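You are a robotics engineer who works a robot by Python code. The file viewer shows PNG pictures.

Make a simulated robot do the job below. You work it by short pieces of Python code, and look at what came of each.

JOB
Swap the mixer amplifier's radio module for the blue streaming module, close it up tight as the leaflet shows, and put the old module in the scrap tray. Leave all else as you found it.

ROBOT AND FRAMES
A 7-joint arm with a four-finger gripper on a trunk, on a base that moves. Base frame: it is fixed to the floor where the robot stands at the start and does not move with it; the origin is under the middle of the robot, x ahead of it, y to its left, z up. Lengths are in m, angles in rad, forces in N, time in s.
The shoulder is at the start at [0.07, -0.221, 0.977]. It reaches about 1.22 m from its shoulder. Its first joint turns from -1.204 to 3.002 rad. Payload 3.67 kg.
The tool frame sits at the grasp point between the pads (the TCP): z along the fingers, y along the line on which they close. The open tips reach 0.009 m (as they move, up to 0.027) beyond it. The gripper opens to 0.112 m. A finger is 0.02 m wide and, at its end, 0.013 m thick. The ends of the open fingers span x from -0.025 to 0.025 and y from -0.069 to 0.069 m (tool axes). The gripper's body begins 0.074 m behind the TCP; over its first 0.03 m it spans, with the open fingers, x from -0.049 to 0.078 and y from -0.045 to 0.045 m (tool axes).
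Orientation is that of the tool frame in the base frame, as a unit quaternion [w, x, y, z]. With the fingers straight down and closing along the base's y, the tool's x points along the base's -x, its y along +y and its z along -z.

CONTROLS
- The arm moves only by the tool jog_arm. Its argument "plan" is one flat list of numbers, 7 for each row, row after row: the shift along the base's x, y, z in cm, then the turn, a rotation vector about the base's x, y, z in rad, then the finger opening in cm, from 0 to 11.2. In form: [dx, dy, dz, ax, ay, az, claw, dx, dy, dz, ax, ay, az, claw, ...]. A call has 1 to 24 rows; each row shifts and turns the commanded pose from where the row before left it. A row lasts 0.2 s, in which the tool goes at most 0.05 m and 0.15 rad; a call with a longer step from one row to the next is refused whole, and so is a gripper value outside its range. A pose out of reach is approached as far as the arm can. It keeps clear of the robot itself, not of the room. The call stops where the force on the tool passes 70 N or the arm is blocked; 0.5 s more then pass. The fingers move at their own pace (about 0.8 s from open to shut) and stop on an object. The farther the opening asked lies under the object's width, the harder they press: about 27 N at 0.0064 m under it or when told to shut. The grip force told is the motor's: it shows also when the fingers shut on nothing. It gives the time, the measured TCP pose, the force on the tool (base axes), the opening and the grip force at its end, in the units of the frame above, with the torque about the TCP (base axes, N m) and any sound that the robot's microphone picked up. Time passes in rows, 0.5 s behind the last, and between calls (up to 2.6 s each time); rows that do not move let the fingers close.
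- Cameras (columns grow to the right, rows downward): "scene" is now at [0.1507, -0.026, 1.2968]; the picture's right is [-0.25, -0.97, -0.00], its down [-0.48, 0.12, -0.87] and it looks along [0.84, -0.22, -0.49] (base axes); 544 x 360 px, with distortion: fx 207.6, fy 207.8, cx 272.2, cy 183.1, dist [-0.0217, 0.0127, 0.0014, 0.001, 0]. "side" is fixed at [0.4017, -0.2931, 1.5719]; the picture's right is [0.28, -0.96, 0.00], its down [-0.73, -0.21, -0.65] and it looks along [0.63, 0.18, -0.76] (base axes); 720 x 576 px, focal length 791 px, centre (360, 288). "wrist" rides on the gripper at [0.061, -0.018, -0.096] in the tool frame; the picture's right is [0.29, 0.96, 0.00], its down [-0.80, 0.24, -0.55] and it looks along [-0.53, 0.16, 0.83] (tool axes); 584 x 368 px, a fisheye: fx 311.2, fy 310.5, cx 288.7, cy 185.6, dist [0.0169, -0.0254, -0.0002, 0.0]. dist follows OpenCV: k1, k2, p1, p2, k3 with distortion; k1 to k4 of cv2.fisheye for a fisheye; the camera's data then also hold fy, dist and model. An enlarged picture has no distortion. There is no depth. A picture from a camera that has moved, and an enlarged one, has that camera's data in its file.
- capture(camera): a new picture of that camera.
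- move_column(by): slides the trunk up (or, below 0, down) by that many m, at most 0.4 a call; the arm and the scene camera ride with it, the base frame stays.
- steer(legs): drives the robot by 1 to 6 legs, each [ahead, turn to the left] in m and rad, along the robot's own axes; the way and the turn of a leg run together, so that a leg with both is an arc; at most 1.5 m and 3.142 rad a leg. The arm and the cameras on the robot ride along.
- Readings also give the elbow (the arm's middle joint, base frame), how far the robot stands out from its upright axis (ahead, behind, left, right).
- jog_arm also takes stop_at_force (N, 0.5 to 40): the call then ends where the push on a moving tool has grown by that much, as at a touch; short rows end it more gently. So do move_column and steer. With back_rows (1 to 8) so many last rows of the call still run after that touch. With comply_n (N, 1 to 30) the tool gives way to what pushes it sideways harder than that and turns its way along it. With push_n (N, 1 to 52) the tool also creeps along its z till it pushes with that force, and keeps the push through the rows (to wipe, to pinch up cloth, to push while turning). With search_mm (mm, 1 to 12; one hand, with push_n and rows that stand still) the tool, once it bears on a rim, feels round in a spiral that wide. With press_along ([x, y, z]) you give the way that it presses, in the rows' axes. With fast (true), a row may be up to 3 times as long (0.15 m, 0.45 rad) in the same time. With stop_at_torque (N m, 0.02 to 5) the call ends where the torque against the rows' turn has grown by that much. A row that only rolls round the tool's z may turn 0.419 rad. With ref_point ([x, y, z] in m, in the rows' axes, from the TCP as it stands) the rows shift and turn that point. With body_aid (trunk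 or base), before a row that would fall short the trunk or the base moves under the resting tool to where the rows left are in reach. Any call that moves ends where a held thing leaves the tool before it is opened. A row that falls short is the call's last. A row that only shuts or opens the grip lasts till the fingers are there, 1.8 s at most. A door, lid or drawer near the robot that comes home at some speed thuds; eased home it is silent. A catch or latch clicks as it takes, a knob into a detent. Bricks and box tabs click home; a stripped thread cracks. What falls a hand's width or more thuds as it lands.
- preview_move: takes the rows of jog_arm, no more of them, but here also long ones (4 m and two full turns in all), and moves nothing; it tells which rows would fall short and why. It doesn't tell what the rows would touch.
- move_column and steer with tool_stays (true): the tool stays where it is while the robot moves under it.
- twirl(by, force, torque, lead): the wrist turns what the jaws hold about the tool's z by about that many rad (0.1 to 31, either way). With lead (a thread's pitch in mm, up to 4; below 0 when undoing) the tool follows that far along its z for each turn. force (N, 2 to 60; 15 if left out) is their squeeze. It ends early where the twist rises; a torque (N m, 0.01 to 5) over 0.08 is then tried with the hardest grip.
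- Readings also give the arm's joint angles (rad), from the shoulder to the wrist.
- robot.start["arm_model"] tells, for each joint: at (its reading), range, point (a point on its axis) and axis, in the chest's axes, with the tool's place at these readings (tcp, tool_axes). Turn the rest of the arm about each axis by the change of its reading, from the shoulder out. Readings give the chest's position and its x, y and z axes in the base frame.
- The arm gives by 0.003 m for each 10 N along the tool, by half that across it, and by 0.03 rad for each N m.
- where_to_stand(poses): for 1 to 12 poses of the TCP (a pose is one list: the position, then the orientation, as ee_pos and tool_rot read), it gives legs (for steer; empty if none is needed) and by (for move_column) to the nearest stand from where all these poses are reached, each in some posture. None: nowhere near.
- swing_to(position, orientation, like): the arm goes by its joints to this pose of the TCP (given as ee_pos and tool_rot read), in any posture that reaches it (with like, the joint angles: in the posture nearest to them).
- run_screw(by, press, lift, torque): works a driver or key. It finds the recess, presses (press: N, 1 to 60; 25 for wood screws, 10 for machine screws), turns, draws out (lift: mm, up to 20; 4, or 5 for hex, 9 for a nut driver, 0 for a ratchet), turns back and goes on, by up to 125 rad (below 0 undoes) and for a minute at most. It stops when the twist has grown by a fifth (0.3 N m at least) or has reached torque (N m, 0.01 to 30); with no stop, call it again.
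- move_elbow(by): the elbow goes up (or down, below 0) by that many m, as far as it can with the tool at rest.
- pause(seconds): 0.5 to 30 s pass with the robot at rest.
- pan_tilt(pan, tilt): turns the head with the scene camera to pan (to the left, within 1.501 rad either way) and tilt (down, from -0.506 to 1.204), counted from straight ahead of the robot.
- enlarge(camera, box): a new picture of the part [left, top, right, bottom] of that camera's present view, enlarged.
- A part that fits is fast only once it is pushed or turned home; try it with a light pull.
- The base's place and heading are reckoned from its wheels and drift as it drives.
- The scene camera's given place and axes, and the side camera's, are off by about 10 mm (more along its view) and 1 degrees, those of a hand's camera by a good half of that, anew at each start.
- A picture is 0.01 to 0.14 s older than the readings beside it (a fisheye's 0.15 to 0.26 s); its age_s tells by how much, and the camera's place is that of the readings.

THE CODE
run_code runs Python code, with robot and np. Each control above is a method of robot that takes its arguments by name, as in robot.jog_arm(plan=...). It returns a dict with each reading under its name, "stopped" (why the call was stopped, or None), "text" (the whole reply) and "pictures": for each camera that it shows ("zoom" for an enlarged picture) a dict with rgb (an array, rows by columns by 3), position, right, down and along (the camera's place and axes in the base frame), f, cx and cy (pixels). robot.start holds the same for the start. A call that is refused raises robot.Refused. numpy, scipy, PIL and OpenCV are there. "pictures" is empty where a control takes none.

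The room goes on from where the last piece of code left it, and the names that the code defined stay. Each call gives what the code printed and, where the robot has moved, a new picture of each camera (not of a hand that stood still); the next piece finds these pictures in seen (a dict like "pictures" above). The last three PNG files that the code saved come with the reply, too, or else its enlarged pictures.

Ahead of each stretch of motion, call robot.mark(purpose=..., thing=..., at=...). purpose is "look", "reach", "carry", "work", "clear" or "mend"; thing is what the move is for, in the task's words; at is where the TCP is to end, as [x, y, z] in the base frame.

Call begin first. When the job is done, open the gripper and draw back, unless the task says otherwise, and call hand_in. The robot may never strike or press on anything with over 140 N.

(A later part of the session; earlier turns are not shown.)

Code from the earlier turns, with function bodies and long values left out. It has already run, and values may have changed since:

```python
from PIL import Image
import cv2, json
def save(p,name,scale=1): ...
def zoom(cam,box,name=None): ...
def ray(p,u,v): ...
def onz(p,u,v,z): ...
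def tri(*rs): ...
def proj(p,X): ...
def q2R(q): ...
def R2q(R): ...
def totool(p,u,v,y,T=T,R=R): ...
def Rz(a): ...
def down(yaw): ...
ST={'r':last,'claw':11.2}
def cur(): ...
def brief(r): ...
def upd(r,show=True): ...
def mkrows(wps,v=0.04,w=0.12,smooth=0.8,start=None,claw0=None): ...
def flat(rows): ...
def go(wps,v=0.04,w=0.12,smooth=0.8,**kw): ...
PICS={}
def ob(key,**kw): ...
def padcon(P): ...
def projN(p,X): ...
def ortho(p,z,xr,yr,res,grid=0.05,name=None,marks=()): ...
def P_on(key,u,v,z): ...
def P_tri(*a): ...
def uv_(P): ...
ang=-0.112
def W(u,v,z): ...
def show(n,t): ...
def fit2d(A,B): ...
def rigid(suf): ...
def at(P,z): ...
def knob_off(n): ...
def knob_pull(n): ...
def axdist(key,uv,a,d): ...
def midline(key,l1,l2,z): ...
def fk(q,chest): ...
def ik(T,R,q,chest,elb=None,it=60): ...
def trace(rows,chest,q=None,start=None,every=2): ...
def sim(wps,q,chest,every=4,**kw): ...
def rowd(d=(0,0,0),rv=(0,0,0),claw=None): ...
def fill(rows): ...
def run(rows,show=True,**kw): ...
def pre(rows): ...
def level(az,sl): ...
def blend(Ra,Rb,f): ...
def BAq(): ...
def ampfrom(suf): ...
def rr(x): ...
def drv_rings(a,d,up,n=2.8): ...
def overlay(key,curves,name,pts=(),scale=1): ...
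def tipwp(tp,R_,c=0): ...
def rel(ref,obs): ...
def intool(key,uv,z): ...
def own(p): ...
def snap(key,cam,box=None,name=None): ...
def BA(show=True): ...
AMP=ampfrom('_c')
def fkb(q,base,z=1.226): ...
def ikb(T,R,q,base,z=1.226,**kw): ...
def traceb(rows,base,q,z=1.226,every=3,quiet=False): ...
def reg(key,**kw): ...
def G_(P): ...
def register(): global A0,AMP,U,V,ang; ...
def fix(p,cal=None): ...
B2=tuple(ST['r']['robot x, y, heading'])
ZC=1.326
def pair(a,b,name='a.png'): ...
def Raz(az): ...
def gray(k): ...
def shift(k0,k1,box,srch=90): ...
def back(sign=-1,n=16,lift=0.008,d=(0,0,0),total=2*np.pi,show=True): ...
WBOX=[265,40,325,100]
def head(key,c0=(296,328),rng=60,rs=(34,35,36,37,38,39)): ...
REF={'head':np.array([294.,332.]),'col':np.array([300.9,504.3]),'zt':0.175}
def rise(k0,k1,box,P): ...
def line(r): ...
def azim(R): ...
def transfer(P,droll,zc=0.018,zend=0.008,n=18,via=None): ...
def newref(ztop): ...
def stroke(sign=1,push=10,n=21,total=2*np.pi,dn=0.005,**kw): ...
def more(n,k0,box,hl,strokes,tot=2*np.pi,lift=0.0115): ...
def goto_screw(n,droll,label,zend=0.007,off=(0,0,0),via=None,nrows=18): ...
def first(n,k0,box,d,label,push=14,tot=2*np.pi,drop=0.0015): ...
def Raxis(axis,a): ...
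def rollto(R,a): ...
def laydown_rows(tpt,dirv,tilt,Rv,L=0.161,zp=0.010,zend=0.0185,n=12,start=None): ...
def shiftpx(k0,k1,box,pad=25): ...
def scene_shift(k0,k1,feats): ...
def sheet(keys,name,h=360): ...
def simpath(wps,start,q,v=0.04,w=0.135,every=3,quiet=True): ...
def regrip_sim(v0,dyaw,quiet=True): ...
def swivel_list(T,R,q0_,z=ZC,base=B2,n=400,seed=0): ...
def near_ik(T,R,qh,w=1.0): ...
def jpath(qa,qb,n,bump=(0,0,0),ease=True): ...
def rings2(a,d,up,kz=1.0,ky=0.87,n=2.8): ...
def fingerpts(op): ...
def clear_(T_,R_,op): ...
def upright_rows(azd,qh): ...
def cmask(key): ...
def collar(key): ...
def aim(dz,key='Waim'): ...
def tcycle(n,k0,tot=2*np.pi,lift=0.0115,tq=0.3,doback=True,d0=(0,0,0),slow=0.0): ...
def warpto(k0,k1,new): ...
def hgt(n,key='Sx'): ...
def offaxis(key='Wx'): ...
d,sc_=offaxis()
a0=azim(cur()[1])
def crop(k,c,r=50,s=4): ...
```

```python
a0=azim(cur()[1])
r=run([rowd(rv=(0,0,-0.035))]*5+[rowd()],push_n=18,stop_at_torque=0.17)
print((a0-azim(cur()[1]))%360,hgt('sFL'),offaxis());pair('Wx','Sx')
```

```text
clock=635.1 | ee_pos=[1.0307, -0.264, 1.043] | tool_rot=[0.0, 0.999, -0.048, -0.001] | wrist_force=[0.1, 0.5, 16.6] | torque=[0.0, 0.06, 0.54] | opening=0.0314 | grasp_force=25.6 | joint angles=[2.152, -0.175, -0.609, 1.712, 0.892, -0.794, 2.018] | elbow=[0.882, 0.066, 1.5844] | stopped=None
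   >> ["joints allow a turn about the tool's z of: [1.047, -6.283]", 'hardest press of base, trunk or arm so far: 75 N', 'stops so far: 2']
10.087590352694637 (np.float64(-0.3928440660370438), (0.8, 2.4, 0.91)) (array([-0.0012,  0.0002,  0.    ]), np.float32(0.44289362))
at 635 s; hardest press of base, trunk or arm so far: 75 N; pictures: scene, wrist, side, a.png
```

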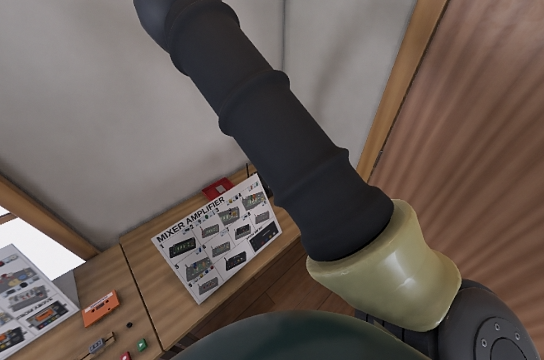

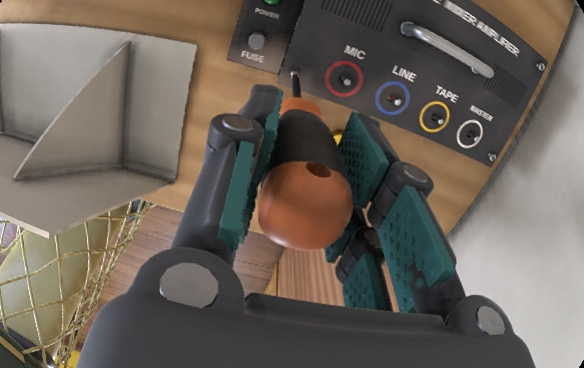

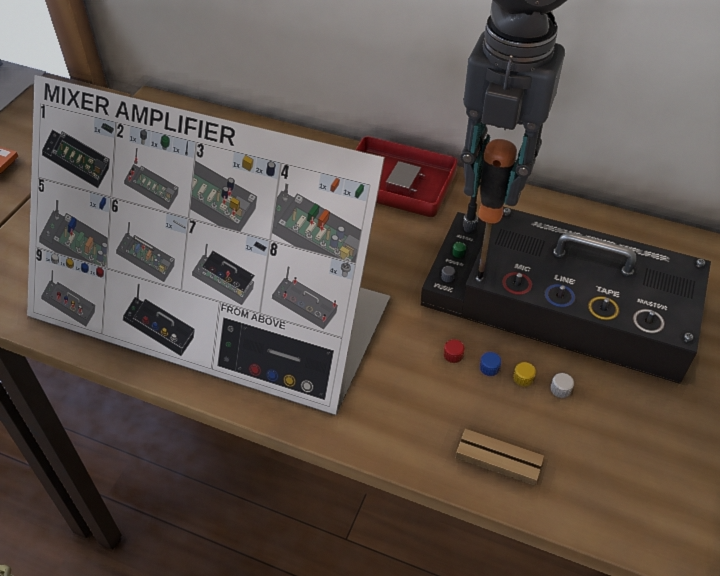

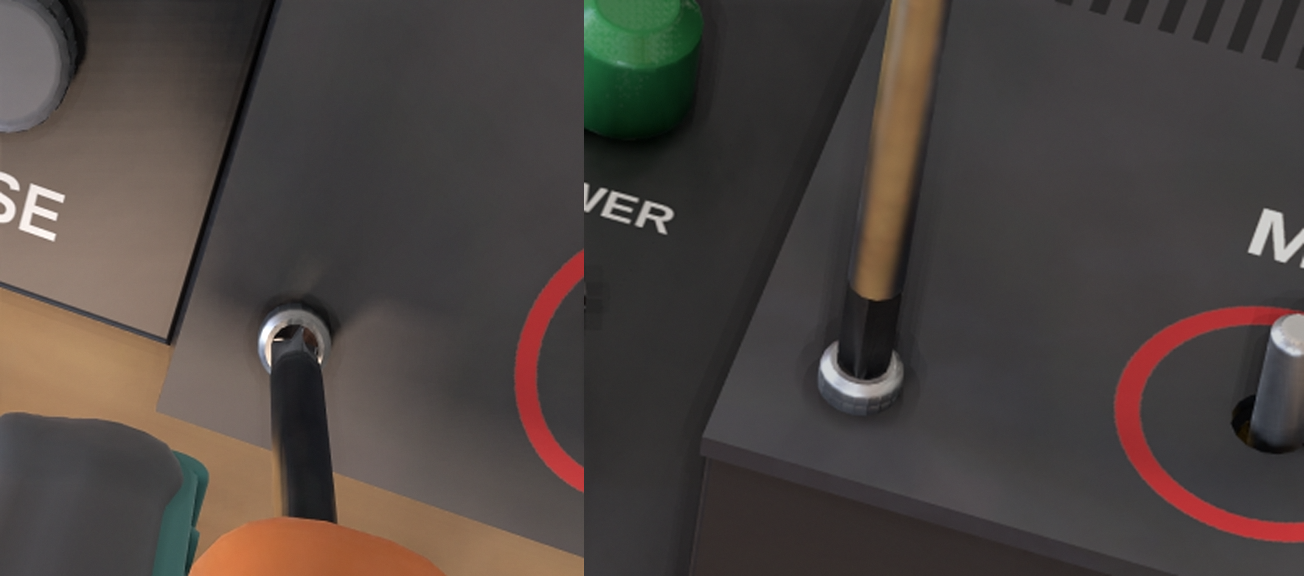

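```python
run([rowd(rv=(0,0,0.05))],show=False) if False else None
REF.update(head=np.array(head('Wx')[1:3]),col=np.array(collar('Wx')),zt=0.1742);print(REF)
T,R=cur();ecc=offaxis()[0];print(uv_(T),uv_(T+ecc+R[:,2]*0.174),uv_(AMP['sFL']))
OFFW=(T+ecc+R[:,2]*0.174-AMP['sFL']);OFFW[2]=0;print(OFFW)
rows,tgt=transfer(AMP['sFR']+OFFW+[0,0,0.0032],2*np.pi-0.1,zend=0.007);print(tgt)
qq,mv=traceb(fill(rows),B2,np.array(ST['r']['joint angles']),ZC,every=6)
qq,mv=traceb(fill([rowd(rv=(0,0,-2*np.pi/16))]*16),B2,qq,ZC,every=8)
```

```text
{'head': array([292., 342.]), 'col': array([300.5, 515.5]), 'zt': 0.1742}
[0.0058 0.0533 1.043 ] [0.0044 0.0534 0.869 ] [0.0015 0.053  0.8701]
[0.0029 0.0001 0.    ]
[ 1.0013 -0.5065  1.0571]
1 [ 2.18 -0.17 -0.6   1.71  0.86 -0.8   1.93] elb uvz [-0.19  0.36  1.6 ] wr [0.01 0.05 1.28] [] 0.0
7 [ 2.33  0.26 -0.3   1.61  0.07 -0.69  0.21] elb uvz [-0.27  0.16  1.64] wr [ 0.01 -0.03  1.29] [] 0.0
13 [ 2.3   0.76  0.09  1.33 -0.69 -0.96 -1.68] elb uvz [-0.38 -0.04  1.55] wr [ 0.01 -0.17  1.3 ] [] 0.0
18 [ 2.19  0.94  0.38  1.29 -0.98 -1.09 -3.23] elb uvz [-0.42 -0.09  1.48] wr [ 0.01 -0.19  1.28] [7] 0.0
1 [ 2.21  0.91  0.32  1.29 -0.93 -1.06 -2.86] elb uvz [-0.41 -0.08  1.49] wr [ 0.01 -0.19  1.28] [] 0.0
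9 [ 2.23  0.54 -0.22  1.29 -0.18 -0.85 -0.13] elb uvz [-0.31  0.03  1.57] wr [ 0.01 -0.19  1.28] [] 0.0
16 [ 2.04  0.2  -0.71  1.29  0.68 -0.95  2.11] elb uvz [-0.19  0.17  1.53] wr [ 0.01 -0.19  1.28] [] 0.0
at 635 s; hardest press of base, trunk or arm so far: 75 N; pictures: 729_zoom.png
```

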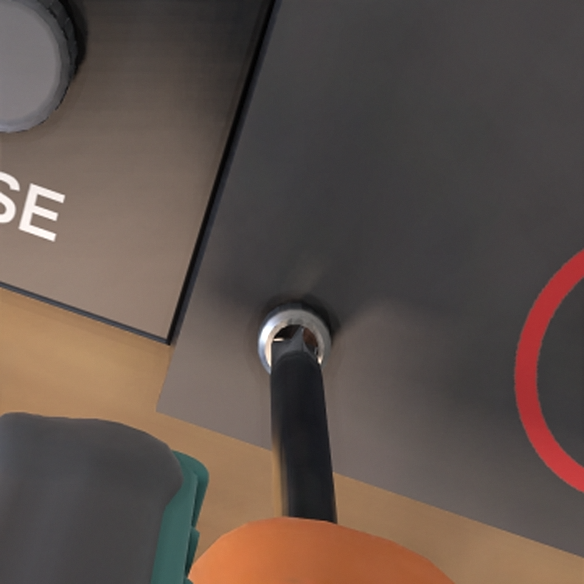

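```python
def goto_screw(n,droll,label,zend=0.007,off=(0,0,0),via=None,nrows=16,zc=0.018):
    T,R=cur();f=max(ST['r']['wrist_force'][2],0);up=0.00045*f+0.002
    rows,tgt=transfer(AMP[n]+np.array(off),droll,zend=zend,via=via,n=nrows,zc=zc)
    q2,mv=traceb(fill(rows),B2,np.array(ST['r']['joint angles']),ZC,quiet=True);print('end q',np.round(q2,2),'min elbow v',round(mv,3));assert mv>-0.15 and abs(q2[6])<2.95
    robot.mark(purpose='reach',thing=label,at=list(tgt))
    rows=[rowd([0,0,up*0.7],(0,0,0.03)),rowd([0,0,up*0.3+0.003])]+[list(np.array(rows[0][:6])-[0,0,0.3,0,0,0.03])+[None]]+rows[1:-1]+[list(np.array(rows[-1][:6])+[0,0,-0.2,0,0,0])+[None],rowd()]
    r=run(rows,fast=True,show=False);print(line(r),azim(cur()[1]))
    dz=cur()[0][2]-(AMP[n][2]+off[2]+REF['zt']);d,o,sc_,hh=aim(dz);print('dz',dz,'aim',d,sc_,hh);return d,dz
d,dz=goto_screw('sFR',4.67,'front right screw',off=OFFW+[0,0,0.0032])
print(hgt('sFR'));pair('Waim','Sx');print(hgt('sFL','SFLt'));pair('wS17','SFLt','b.png')
```

```text
end q [ 2.25  0.78  0.11  1.29 -0.7  -0.96 -1.85] min elbow v -0.049
t=639.8 z=1.0576 F=[-0.7, 0.2, -0.8] M=[0.01, 0.01, 0.01] op=0.0314 j7=-1.829 elbv=-0.05 [] -99.08272755236746
dz 0.010046226707429051 aim [ 0.0002 -0.0005  0.    ] 0.45199185609817505 (np.float64(291.0), np.float64(319.0), 34)
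(np.float64(3.0956323367042944), (11.4, -20.0, 0.92))
(np.float64(-0.06547401100617398), (-0.4, 0.4, 0.95))
at 640 s; hardest press of base, trunk or arm so far: 75 N; pictures: scene, wrist, side, a.png, b.png
```

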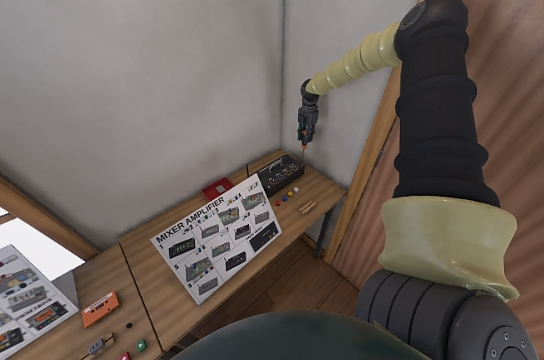

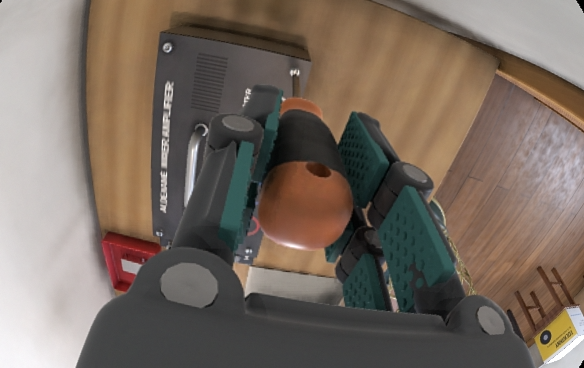

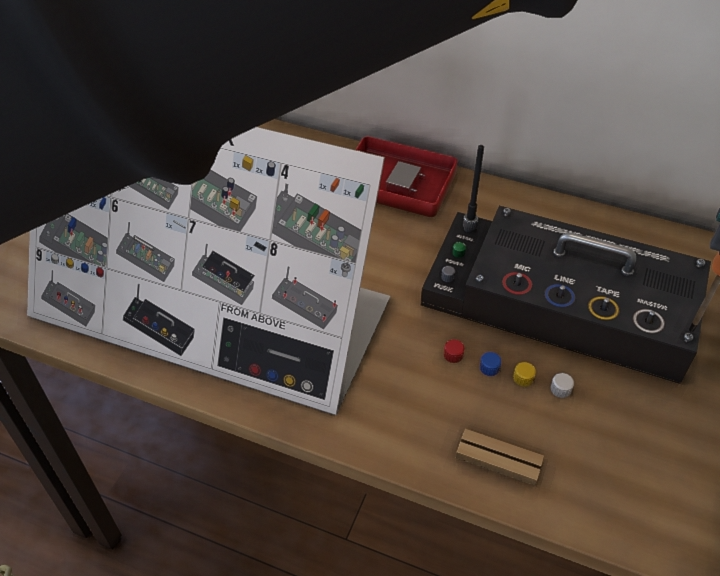

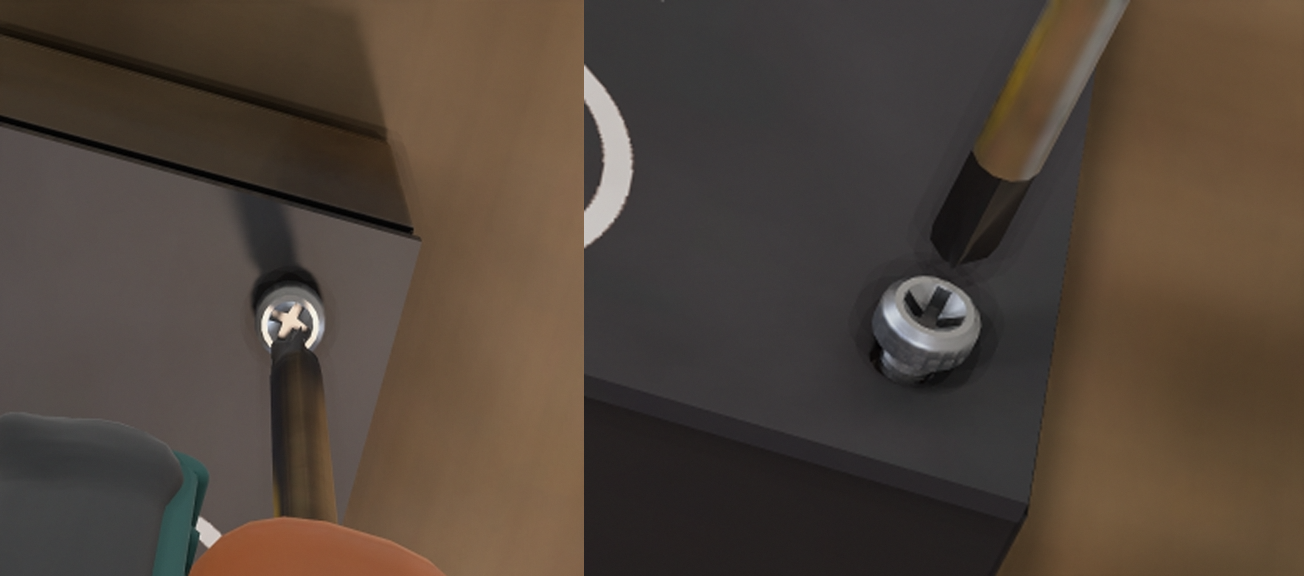

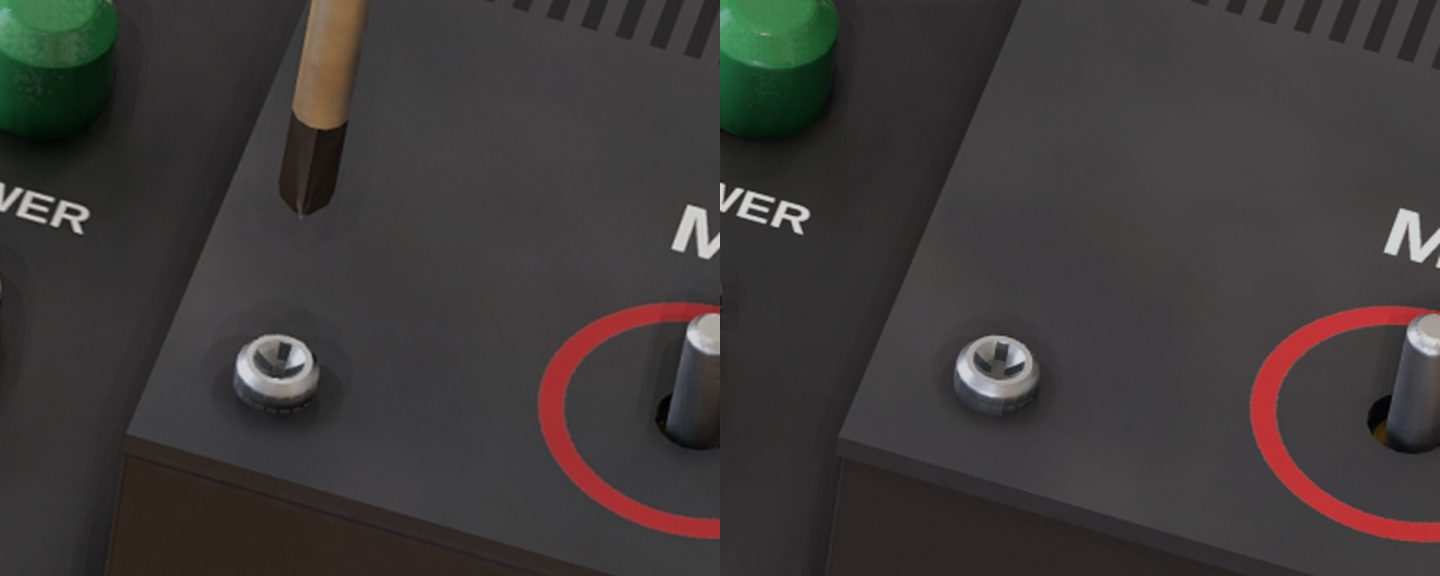

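```python
def tstroke(n,tot,dn=0.005,ecc=(0,0,0),push=11,tq=0.3,soft=False):
    ecc=np.array(ecc,float)
    lead=[rowd([0,0,-dn*0.6]),rowd([0,0,-dn*0.4]),rowd()] if soft else [rowd([0,0,-dn]),rowd(),rowd(rv=(0,0,-0.05))]
    rot=[rowd(rv=(0,0,-0.04)),rowd(rv=(0,0,-0.12))] if soft else []
    used=0.16 if soft else 0.05
    if np.linalg.norm(ecc)>0.001: rot+=[rowd(rv=(0,0,-0.2)),rowd(ecc*0.8,(0,0,-0.14))];used+=0.34
    m=min(24-len(lead)-len(rot),int(np.ceil((tot-used)/0.3)));rot+=[rowd(rv=(0,0,-(tot-used)/m))]*m
    a0=azim(cur()[1]);r=run(lead+rot,push_n=push,show=False,stop_at_torque=tq);print(line(r))
    h=hgt(n);e,sc_=offaxis('Weng');print('  height',round(h[0],2),h[1],'az',round(azim(cur()[1]),1),'ecc',np.round(e*1000,1),round(float(sc_),2))
    if sc_>0.3: REF.update(head=np.array(head('Weng')[1:3]),col=np.array(collar('Weng')))
    return r,h[0],e
def tback(n,tot=2*np.pi,lift=0.012):
    r=back(sign=1,show=False,total=tot,lift=lift,n=int(np.ceil(tot/0.4)));print(line(r))
    d,o,sc_,hh=aim(0.008);print('  aim',np.round(d*1000,1),round(sc_,2),hh,'h',round(hgt(n)[0],2));assert sc_>0.25 and np.linalg.norm(d)<0.0045
    if np.linalg.norm(d)>0.0012: run([rowd(d)],show=False)
    return d
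robot.mark(purpose='work',thing='front right screw',at=list(cur()[0]-[0,0,0.013]))
r,h,e=tstroke('sFR',5.1,dn=0.010,soft=True);pair('Weng','Sx')
```

```text
t=645.0 z=1.0457 F=[0.2, -1.0, 9.6] M=[-0.21, -0.04, -0.07] op=0.0314 j7=2.396 elbv=0.18 []
  height 2.11 (10.2, -13.6, 0.89) az -31.4 ecc [-0.2  0.6  0. ] 0.5
at 645 s; hardest press of base, trunk or arm so far: 75 N; pictures: scene, wrist, side, a.png
```

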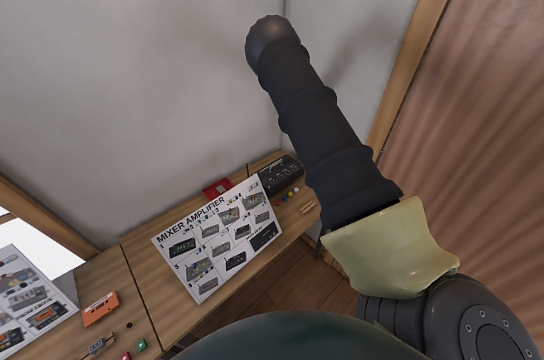

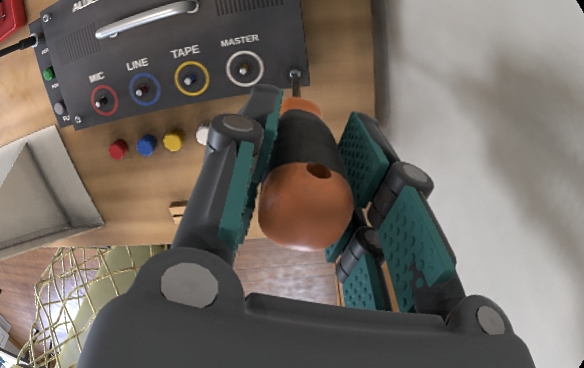

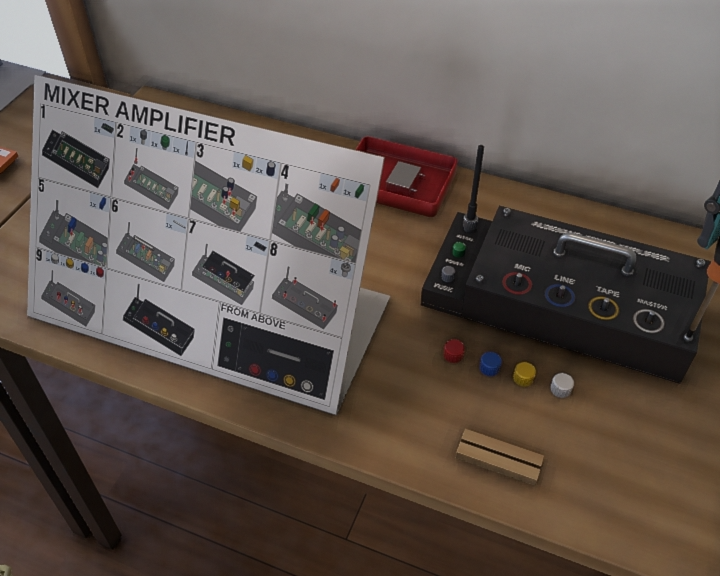

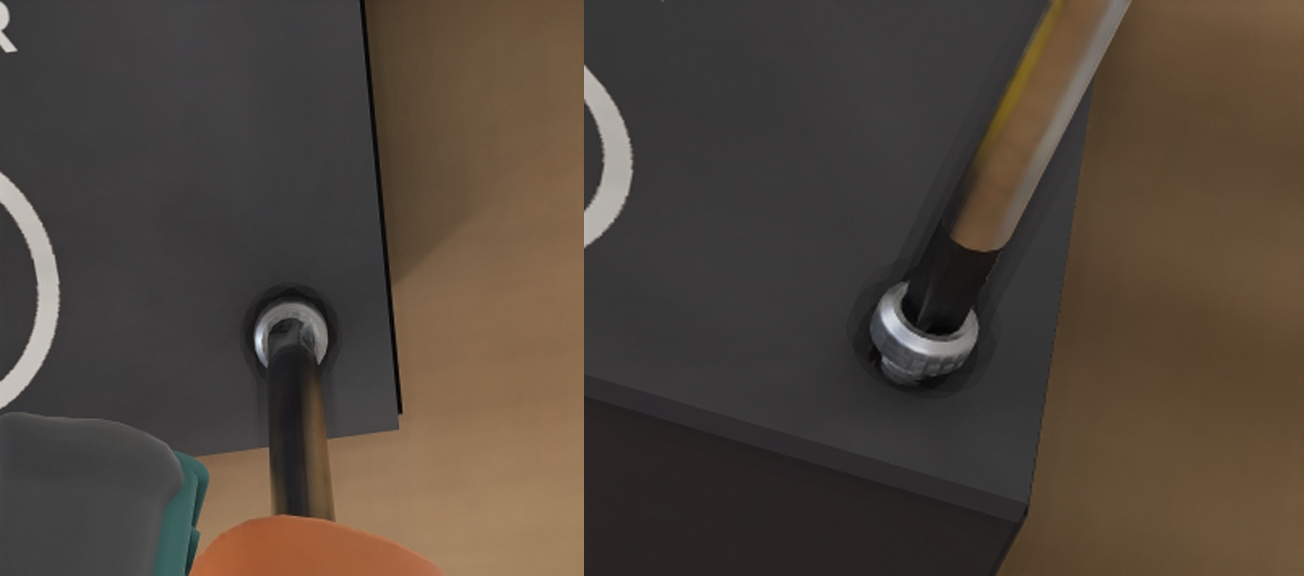

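```python
for i in range(3):
    tback('sFR');r,h2,e=tstroke('sFR',2*np.pi,ecc=e)
    if r['stopped'] or h-h2<0.35: break
    h=h2
pair('Weng','Sx')
```

```text
t=649.2 z=1.0519 F=[0.3, 0.0, -0.4] M=[0.0, 0.02, 0.0] op=0.0314 j7=-2.906 elbv=-0.08 []
  aim [ 1.4 -0.4  0. ] 0.48 (np.float64(291.0), np.float64(306.0), 35) h 2.41
t=655.4 z=1.0436 F=[0.4, -0.9, 9.3] M=[-0.2, 0.04, 0.02] op=0.0314 j7=2.384 elbv=0.19 []
  height 1.36 (7.4, -8.8, 0.92) az -31.3 ecc [-0.7  1.1  0. ] 0.5
t=659.5 z=1.0525 F=[0.8, -0.4, -0.9] M=[0.03, -0.03, 0.0] op=0.0314 j7=-2.916 elbv=-0.08 []
  aim [ 1.7 -1.5  0. ] 0.48 (np.float64(295.0), np.float64(309.0), 35) h 1.64
t=665.9 z=1.0443 F=[-1.0, -1.6, 9.1] M=[-0.36, 0.1, -0.01] op=0.0314 j7=2.381 elbv=0.19 []
  height 0.68 (4.2, -4.4, 0.94) az -31.1 ecc [-1.3  1.9  0. ] 0.5
t=669.9 z=1.0521 F=[0.1, -0.6, -0.5] M=[0.03, -0.01, 0.0] op=0.0314 j7=-2.918 elbv=-0.08 []
  aim [-0.4 -1.3  0. ] 0.44 (np.float64(296.0), np.float64(330.0), 34) h 0.87
t=676.5 z=1.0435 F=[1.0, -0.9, 8.8] M=[-0.29, -0.09, 0.02] op=0.0314 j7=2.368 elbv=0.19 []
  height -0.09 (1.4, 0.6, 0.94) az -31.0 ecc [-1.   1.1  0. ] 0.5
at 677 s; hardest press of base, trunk or arm so far: 75 N; pictures: scene, wrist, side, a.png
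```

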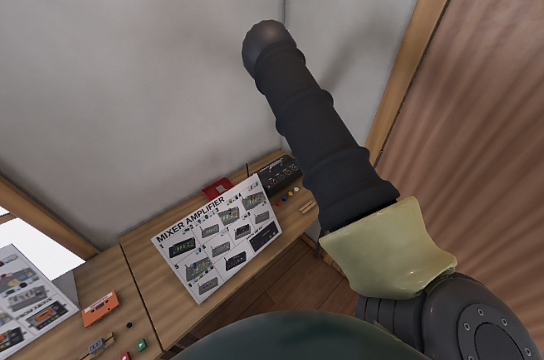

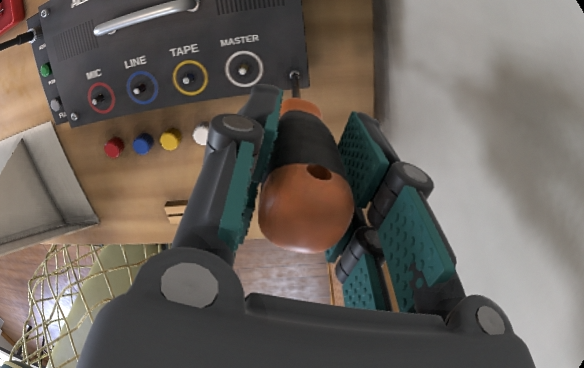

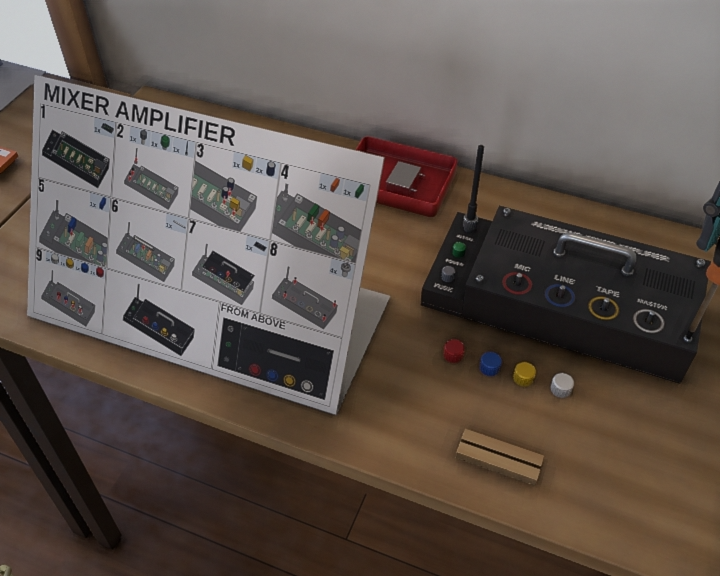

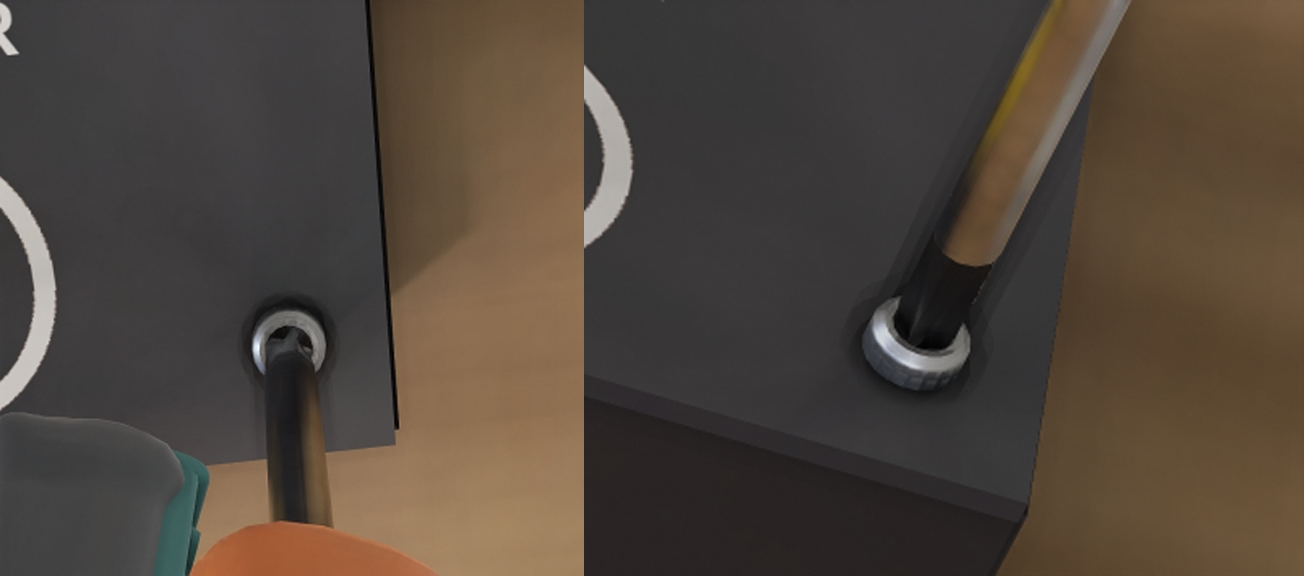

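```python
def tfinal(n,fastpart,slowpart,ecc=(0,0,0),tq=0.5):
    nf=int(np.ceil(fastpart/0.28));ns=21-nf
    rows=[rowd([0,0,-0.006]),rowd(),rowd(rv=(0,0,-0.05))]+[rowd(rv=(0,0,-fastpart/nf))]*nf+[rowd(rv=(0,0,-slowpart/ns))]*ns
    if np.linalg.norm(ecc)>0.001: rows[3+nf]=rowd(np.array(ecc)*0.7,(0,0,-slowpart/ns))
    a0=azim(cur()[1]);r=run(rows,push_n=16,show=False,stop_at_torque=tq);print(line(r))
    h=hgt(n);e,sc_=offaxis('Weng');print('  height',round(h[0],2),h[1],'az',round(azim(cur()[1]),1),'turned',round((a0-azim(cur()[1]))%360),'ecc',np.round(e*1000,1),round(float(sc_),2))
    if sc_>0.3: REF.update(head=np.array(head('Weng')[1:3]),col=np.array(collar('Weng')))
    return r,h[0],e
tback('sFR',np.pi);r,h,e=tfinal('sFR',1.6,1.5);pair('Weng','Sx')
```

```text
t=679.0 z=1.0488 F=[0.0, -0.7, -0.2] M=[0.0, -0.01, -0.01] op=0.0314 j7=-0.237 elbv=0.05 []
  aim [-1.1  1.4  0. ] 0.5 (np.float64(300.0), np.float64(316.0), 36) h 0.09
t=685.9 z=1.0418 F=[-0.3, 1.5, 3.2] M=[0.19, 0.07, 0.04] op=0.0314 j7=1.897 elbv=0.17 ['stopped in row 20: the torque grew by the amount asked; the commanded pose is now the measured one']
  height -0.28 (0.6, 1.8, 0.95) az 0.0 turned 148 ecc [-0.6  0.1  0. ] 0.5
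at 686 s; hardest press of base, trunk or arm so far: 75 N; pictures: scene, wrist, side, a.png
```

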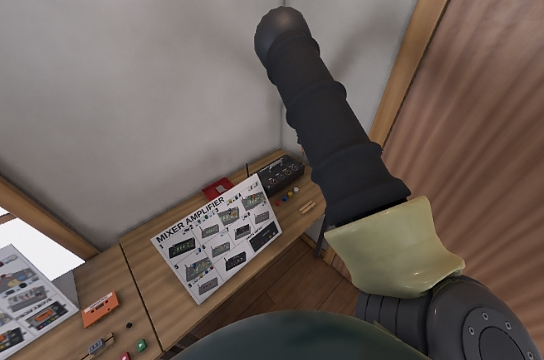

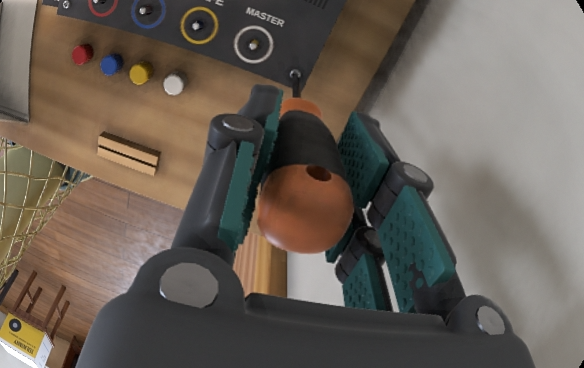

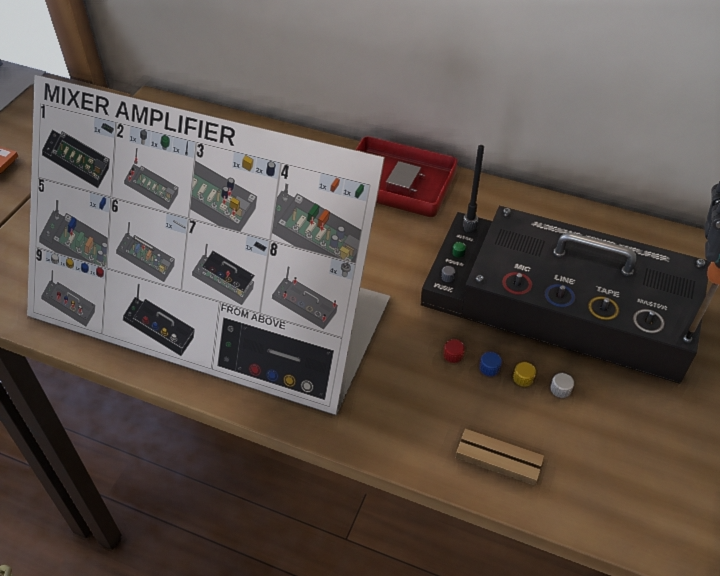

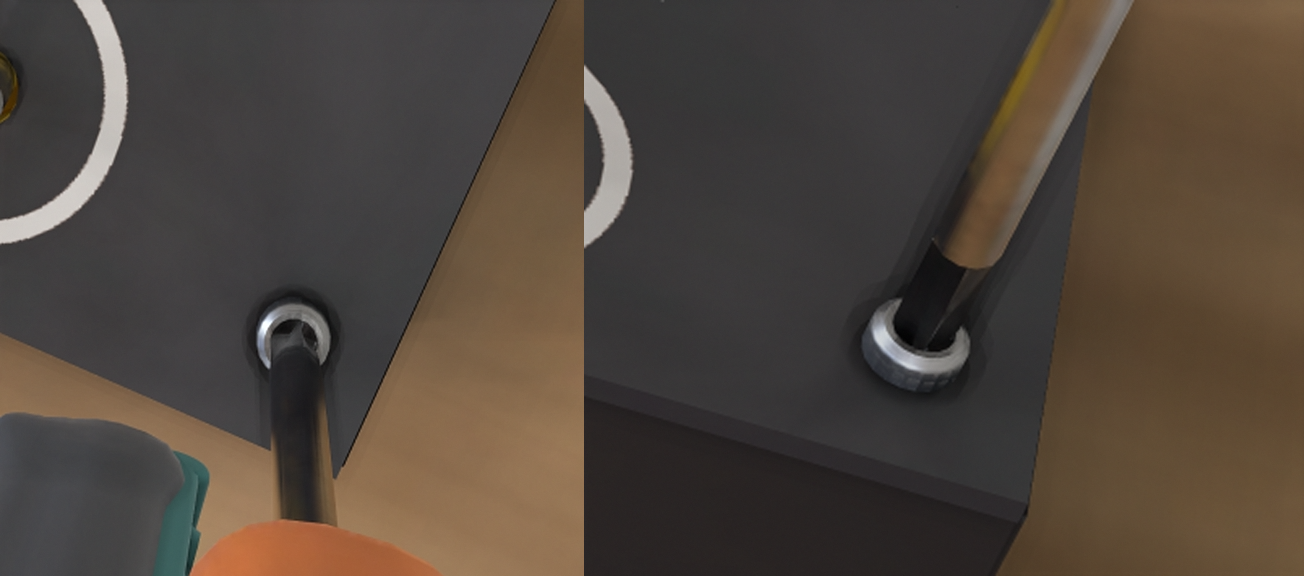

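```python
d,dz=goto_screw('sBR',np.radians(262.0),'back right screw',off=OFFW+[0,0,0.0032],nrows=14)
print(hgt('sBR'));pair('Waim','Sx');print(hgt('sFR','SFRt'));pair('SFR0','SFRt','b.png')
q=np.array(ST['r']['joint angles'])
qq,mv=traceb(fill([rowd(rv=(0,0,-5.1/16))]*16),B2,q,ZC,every=16)
qq,mv=traceb(fill([rowd(rv=(0,0,2*np.pi/16))]*16),B2,qq,ZC,every=16)
```

```text
end q [ 1.97  0.59  0.17  0.84 -0.42 -1.12 -1.99] min elbow v 0.014
t=689.7 z=1.0576 F=[0.2, 0.1, -0.6] M=[0.0, 0.02, 0.01] op=0.0314 j7=-1.997 elbv=0.01 [] -98.02733930391128
dz 0.01015817252184803 aim [0.0004 0.001  0.    ] 0.4475248456001282 (np.float64(288.0), np.float64(328.0), 34)
(np.float64(3.099512426429169), (10.6, -20.6, 0.92))
(np.float64(-0.09286897010112884), (-0.4, 0.6, 0.99))
1 [ 1.98  0.57  0.11  0.85 -0.35 -1.11 -1.7 ] elb uvz [-0.26  0.02  1.47] wr [ 0.13 -0.19  1.28] [] 0.0
16 [ 1.87  0.23 -0.7   0.86  0.66 -1.16  2.66] elb uvz [-0.17  0.15  1.45] wr [ 0.13 -0.19  1.28] [] 0.0
1 [ 1.88  0.25 -0.64  0.86  0.59 -1.14  2.29] elb uvz [-0.18  0.14  1.45] wr [ 0.13 -0.19  1.28] [] 0.0
16 [ 1.95  0.66  0.35  0.86 -0.63 -1.15 -3.1 ] elb uvz [-0.28 -0.01  1.45] wr [ 0.13 -0.19  1.28] [7] 0.0
at 690 s; hardest press of base, trunk or arm so far: 75 N; pictures: scene, wrist, side, a.png, b.png
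```

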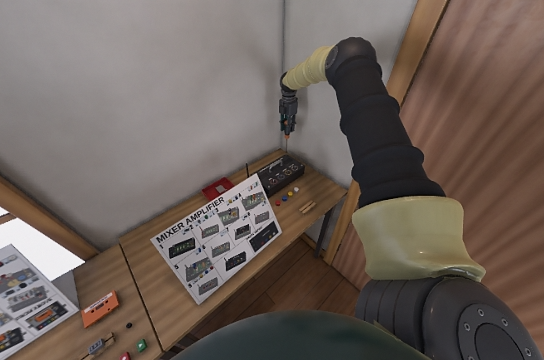

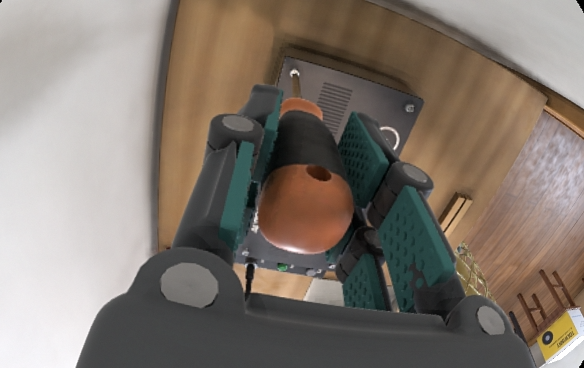

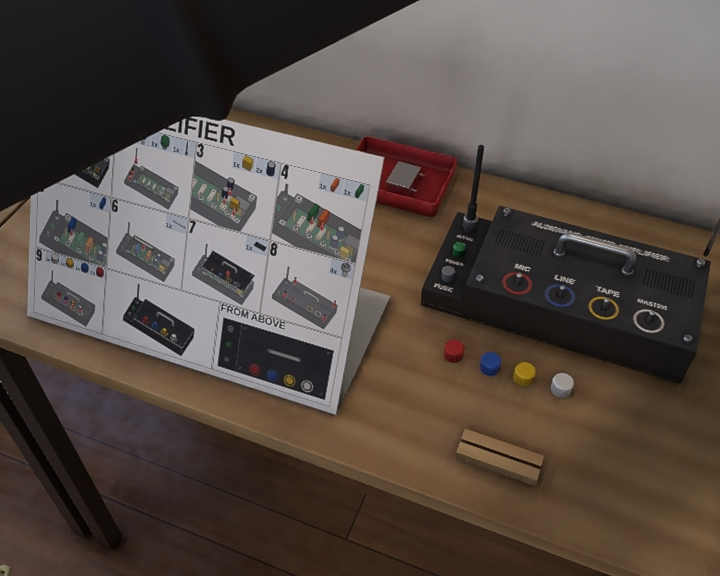

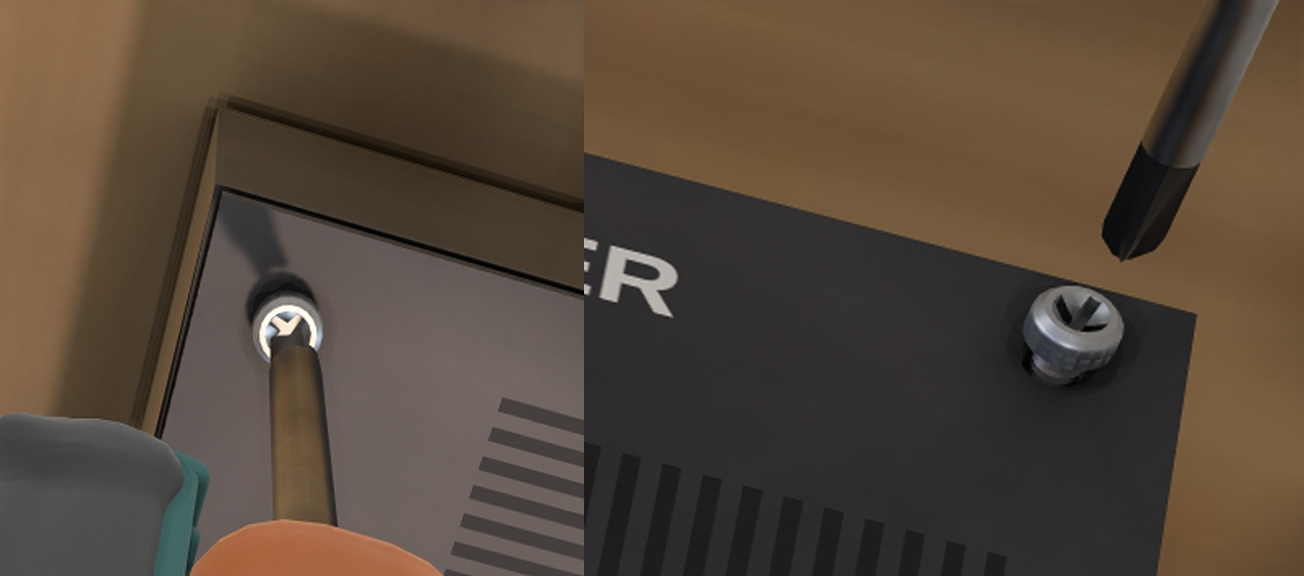

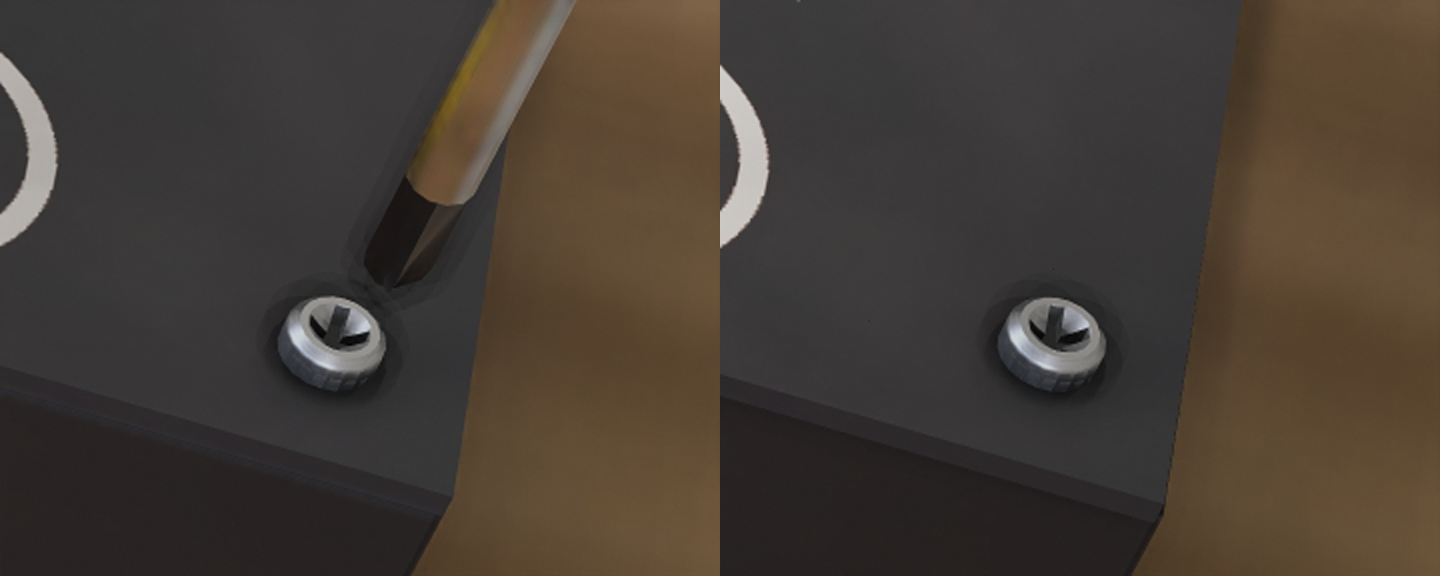

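```python
robot.mark(purpose='work',thing='back right screw',at=list(cur()[0]-[0,0,0.013]))
run([rowd(d*0.8+[0,0,-0.002])],show=False) if np.linalg.norm(d)>0.0012 else None
r,h,e=tstroke('sBR',np.radians(302),dn=0.010,soft=True)
if h<2.6 and not r['stopped']:
    for i in range(3):
        tback('sBR');r,h2,e=tstroke('sBR',2*np.pi,ecc=e)
        if r['stopped'] or h-h2<0.35: break
        h=h2
pair('Weng','Sx')
```

```text
t=695.1 z=1.0445 F=[-0.9, 0.4, 9.2] M=[0.04, 0.1, 0.0] op=0.0314 j7=2.833 elbv=0.15 []
  height 2.32 (8.8, -15.4, 0.9) az -40.0 ecc [-0.4  1.4  0. ] 0.5
t=699.3 z=1.0507 F=[0.0, 0.1, -0.2] M=[-0.02, -0.01, 0.01] op=0.0314 j7=-2.922 elbv=-0.01 []
  aim [1.2 1.  0. ] 0.46 (np.float64(275.0), np.float64(320.0), 36) h 2.47
t=706.0 z=1.0425 F=[-0.6, -2.4, 7.9] M=[-0.39, 0.17, 0.01] op=0.0314 j7=2.84 elbv=0.15 []
  height 1.56 (6.6, -10.4, 0.94) az -39.8 ecc [-1.1  2.7  0. ] 0.5
t=710.1 z=1.0495 F=[0.0, 0.2, 0.3] M=[0.02, 0.01, 0.02] op=0.0314 j7=-2.92 elbv=-0.01 []
  aim [-0.4 -2.3  0. ] 0.48 (np.float64(299.0), np.float64(327.0), 35) h 1.69
t=716.4 z=1.0419 F=[-0.1, -1.3, 8.8] M=[-0.34, -0.03, 0.01] op=0.0314 j7=2.834 elbv=0.15 []
  height 0.72 (4.4, -4.8, 0.96) az -39.6 ecc [-0.7  2.2  0. ] 0.5
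t=720.4 z=1.0477 F=[-0.4, -0.4, -0.9] M=[-0.02, -0.03, -0.01] op=0.0314 j7=-2.916 elbv=-0.01 []
  aim [ 1.1 -0.4  0. ] 0.46 (np.float64(284.0), np.float64(315.0), 35) h 0.87
t=726.2 z=1.042 F=[0.1, -1.0, 8.9] M=[-0.16, -0.09, 0.0] op=0.0314 j7=2.829 elbv=0.15 []
  height -0.03 (1.6, 0.2, 0.96) az -39.6 ecc [-0.   0.5  0. ] 0.5
at 726 s; hardest press of base, trunk or arm so far: 75 N; pictures: scene, wrist, side, a.png
```

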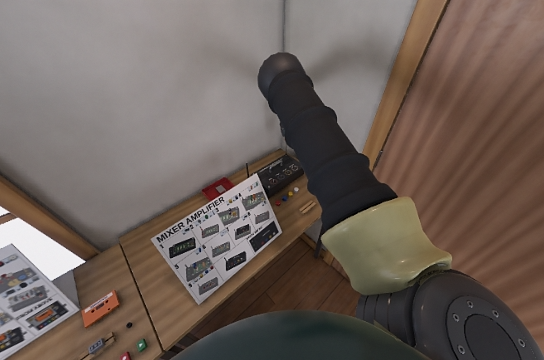

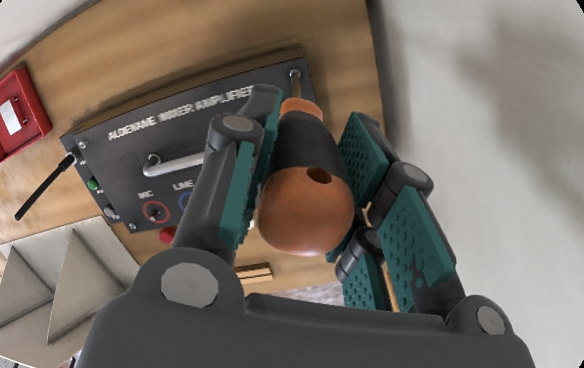

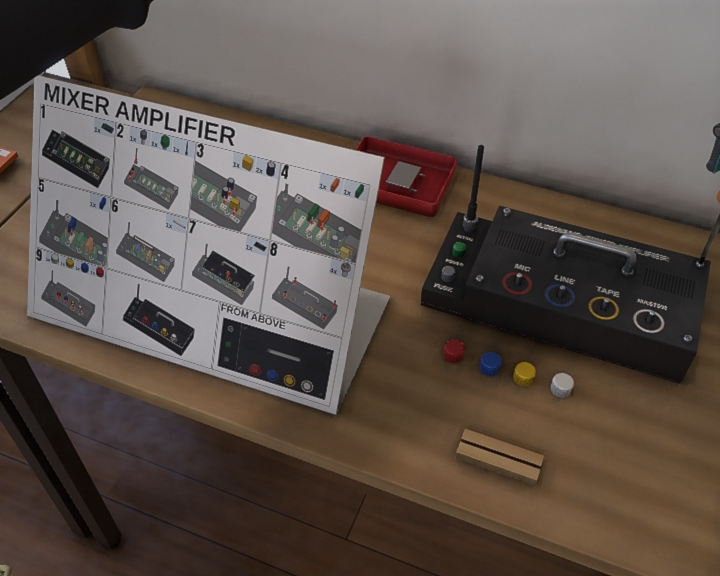

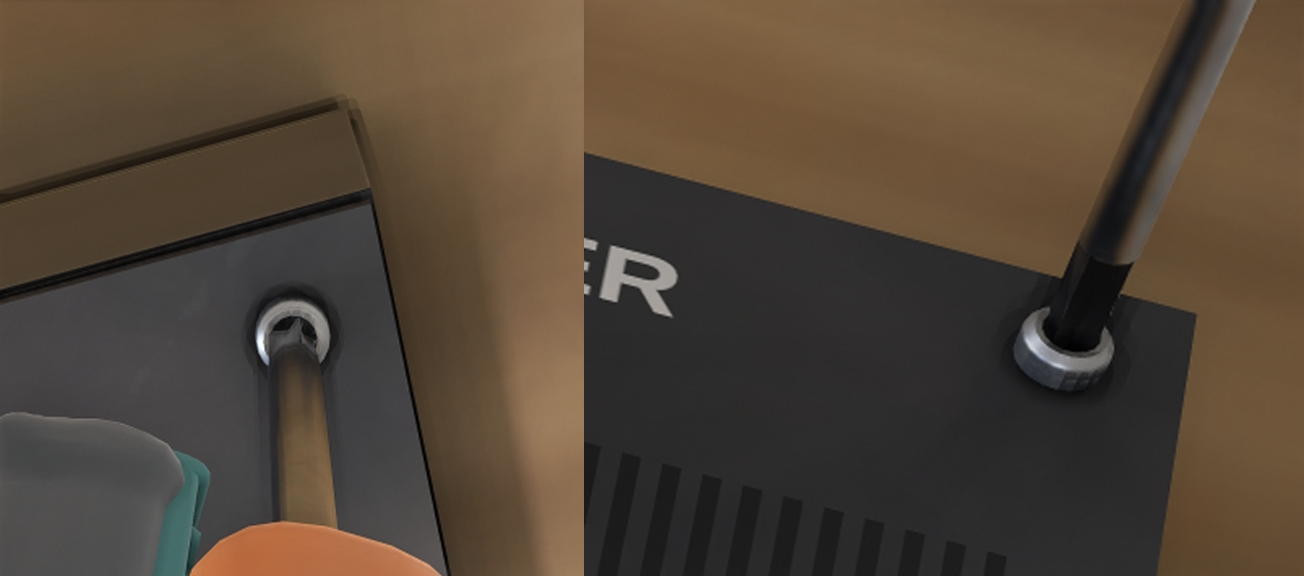

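```python
tback('sBR',np.pi,lift=0.013);r,h,e=tfinal('sBR',1.6,1.45,tq=0.53);pair('Weng','Sx')
```

```text
t=728.7 z=1.0487 F=[0.8, 0.0, 0.1] M=[-0.01, 0.04, 0.0] op=0.0314 j7=-0.023 elbv=0.06 []
  aim [ 0.7 -5.2  0. ] 0.4 (np.float64(262.0), np.float64(340.0), 34) h 0.09
Traceback (most recent call last):
  File "code194", line 2, in <module>
    tback('sBR',np.pi,lift=0.013);r,h,e=tfinal('sBR',1.6,1.45,tq=0.53);pair('Weng','Sx')
    ~~~~~^^^^^^^^^^^^^^^^^^^^^^^^
  File "code189", line 15, in tback
    d,o,sc_,hh=aim(0.008);print('  aim',np.round(d*1000,1),round(sc_,2),hh,'h',round(hgt(n)[0],2));assert sc_>0.25 and np.linalg.norm(d)<0.0045
                                                                                                          ^^^^^^^^^^^^^^^^^^^^^^^^^^^^^^^^^^^^^
AssertionError
at 729 s; hardest press of base, trunk or arm so far: 75 N; pictures: scene, wrist, side, 799_zoom.png, 800_zoom.png
```

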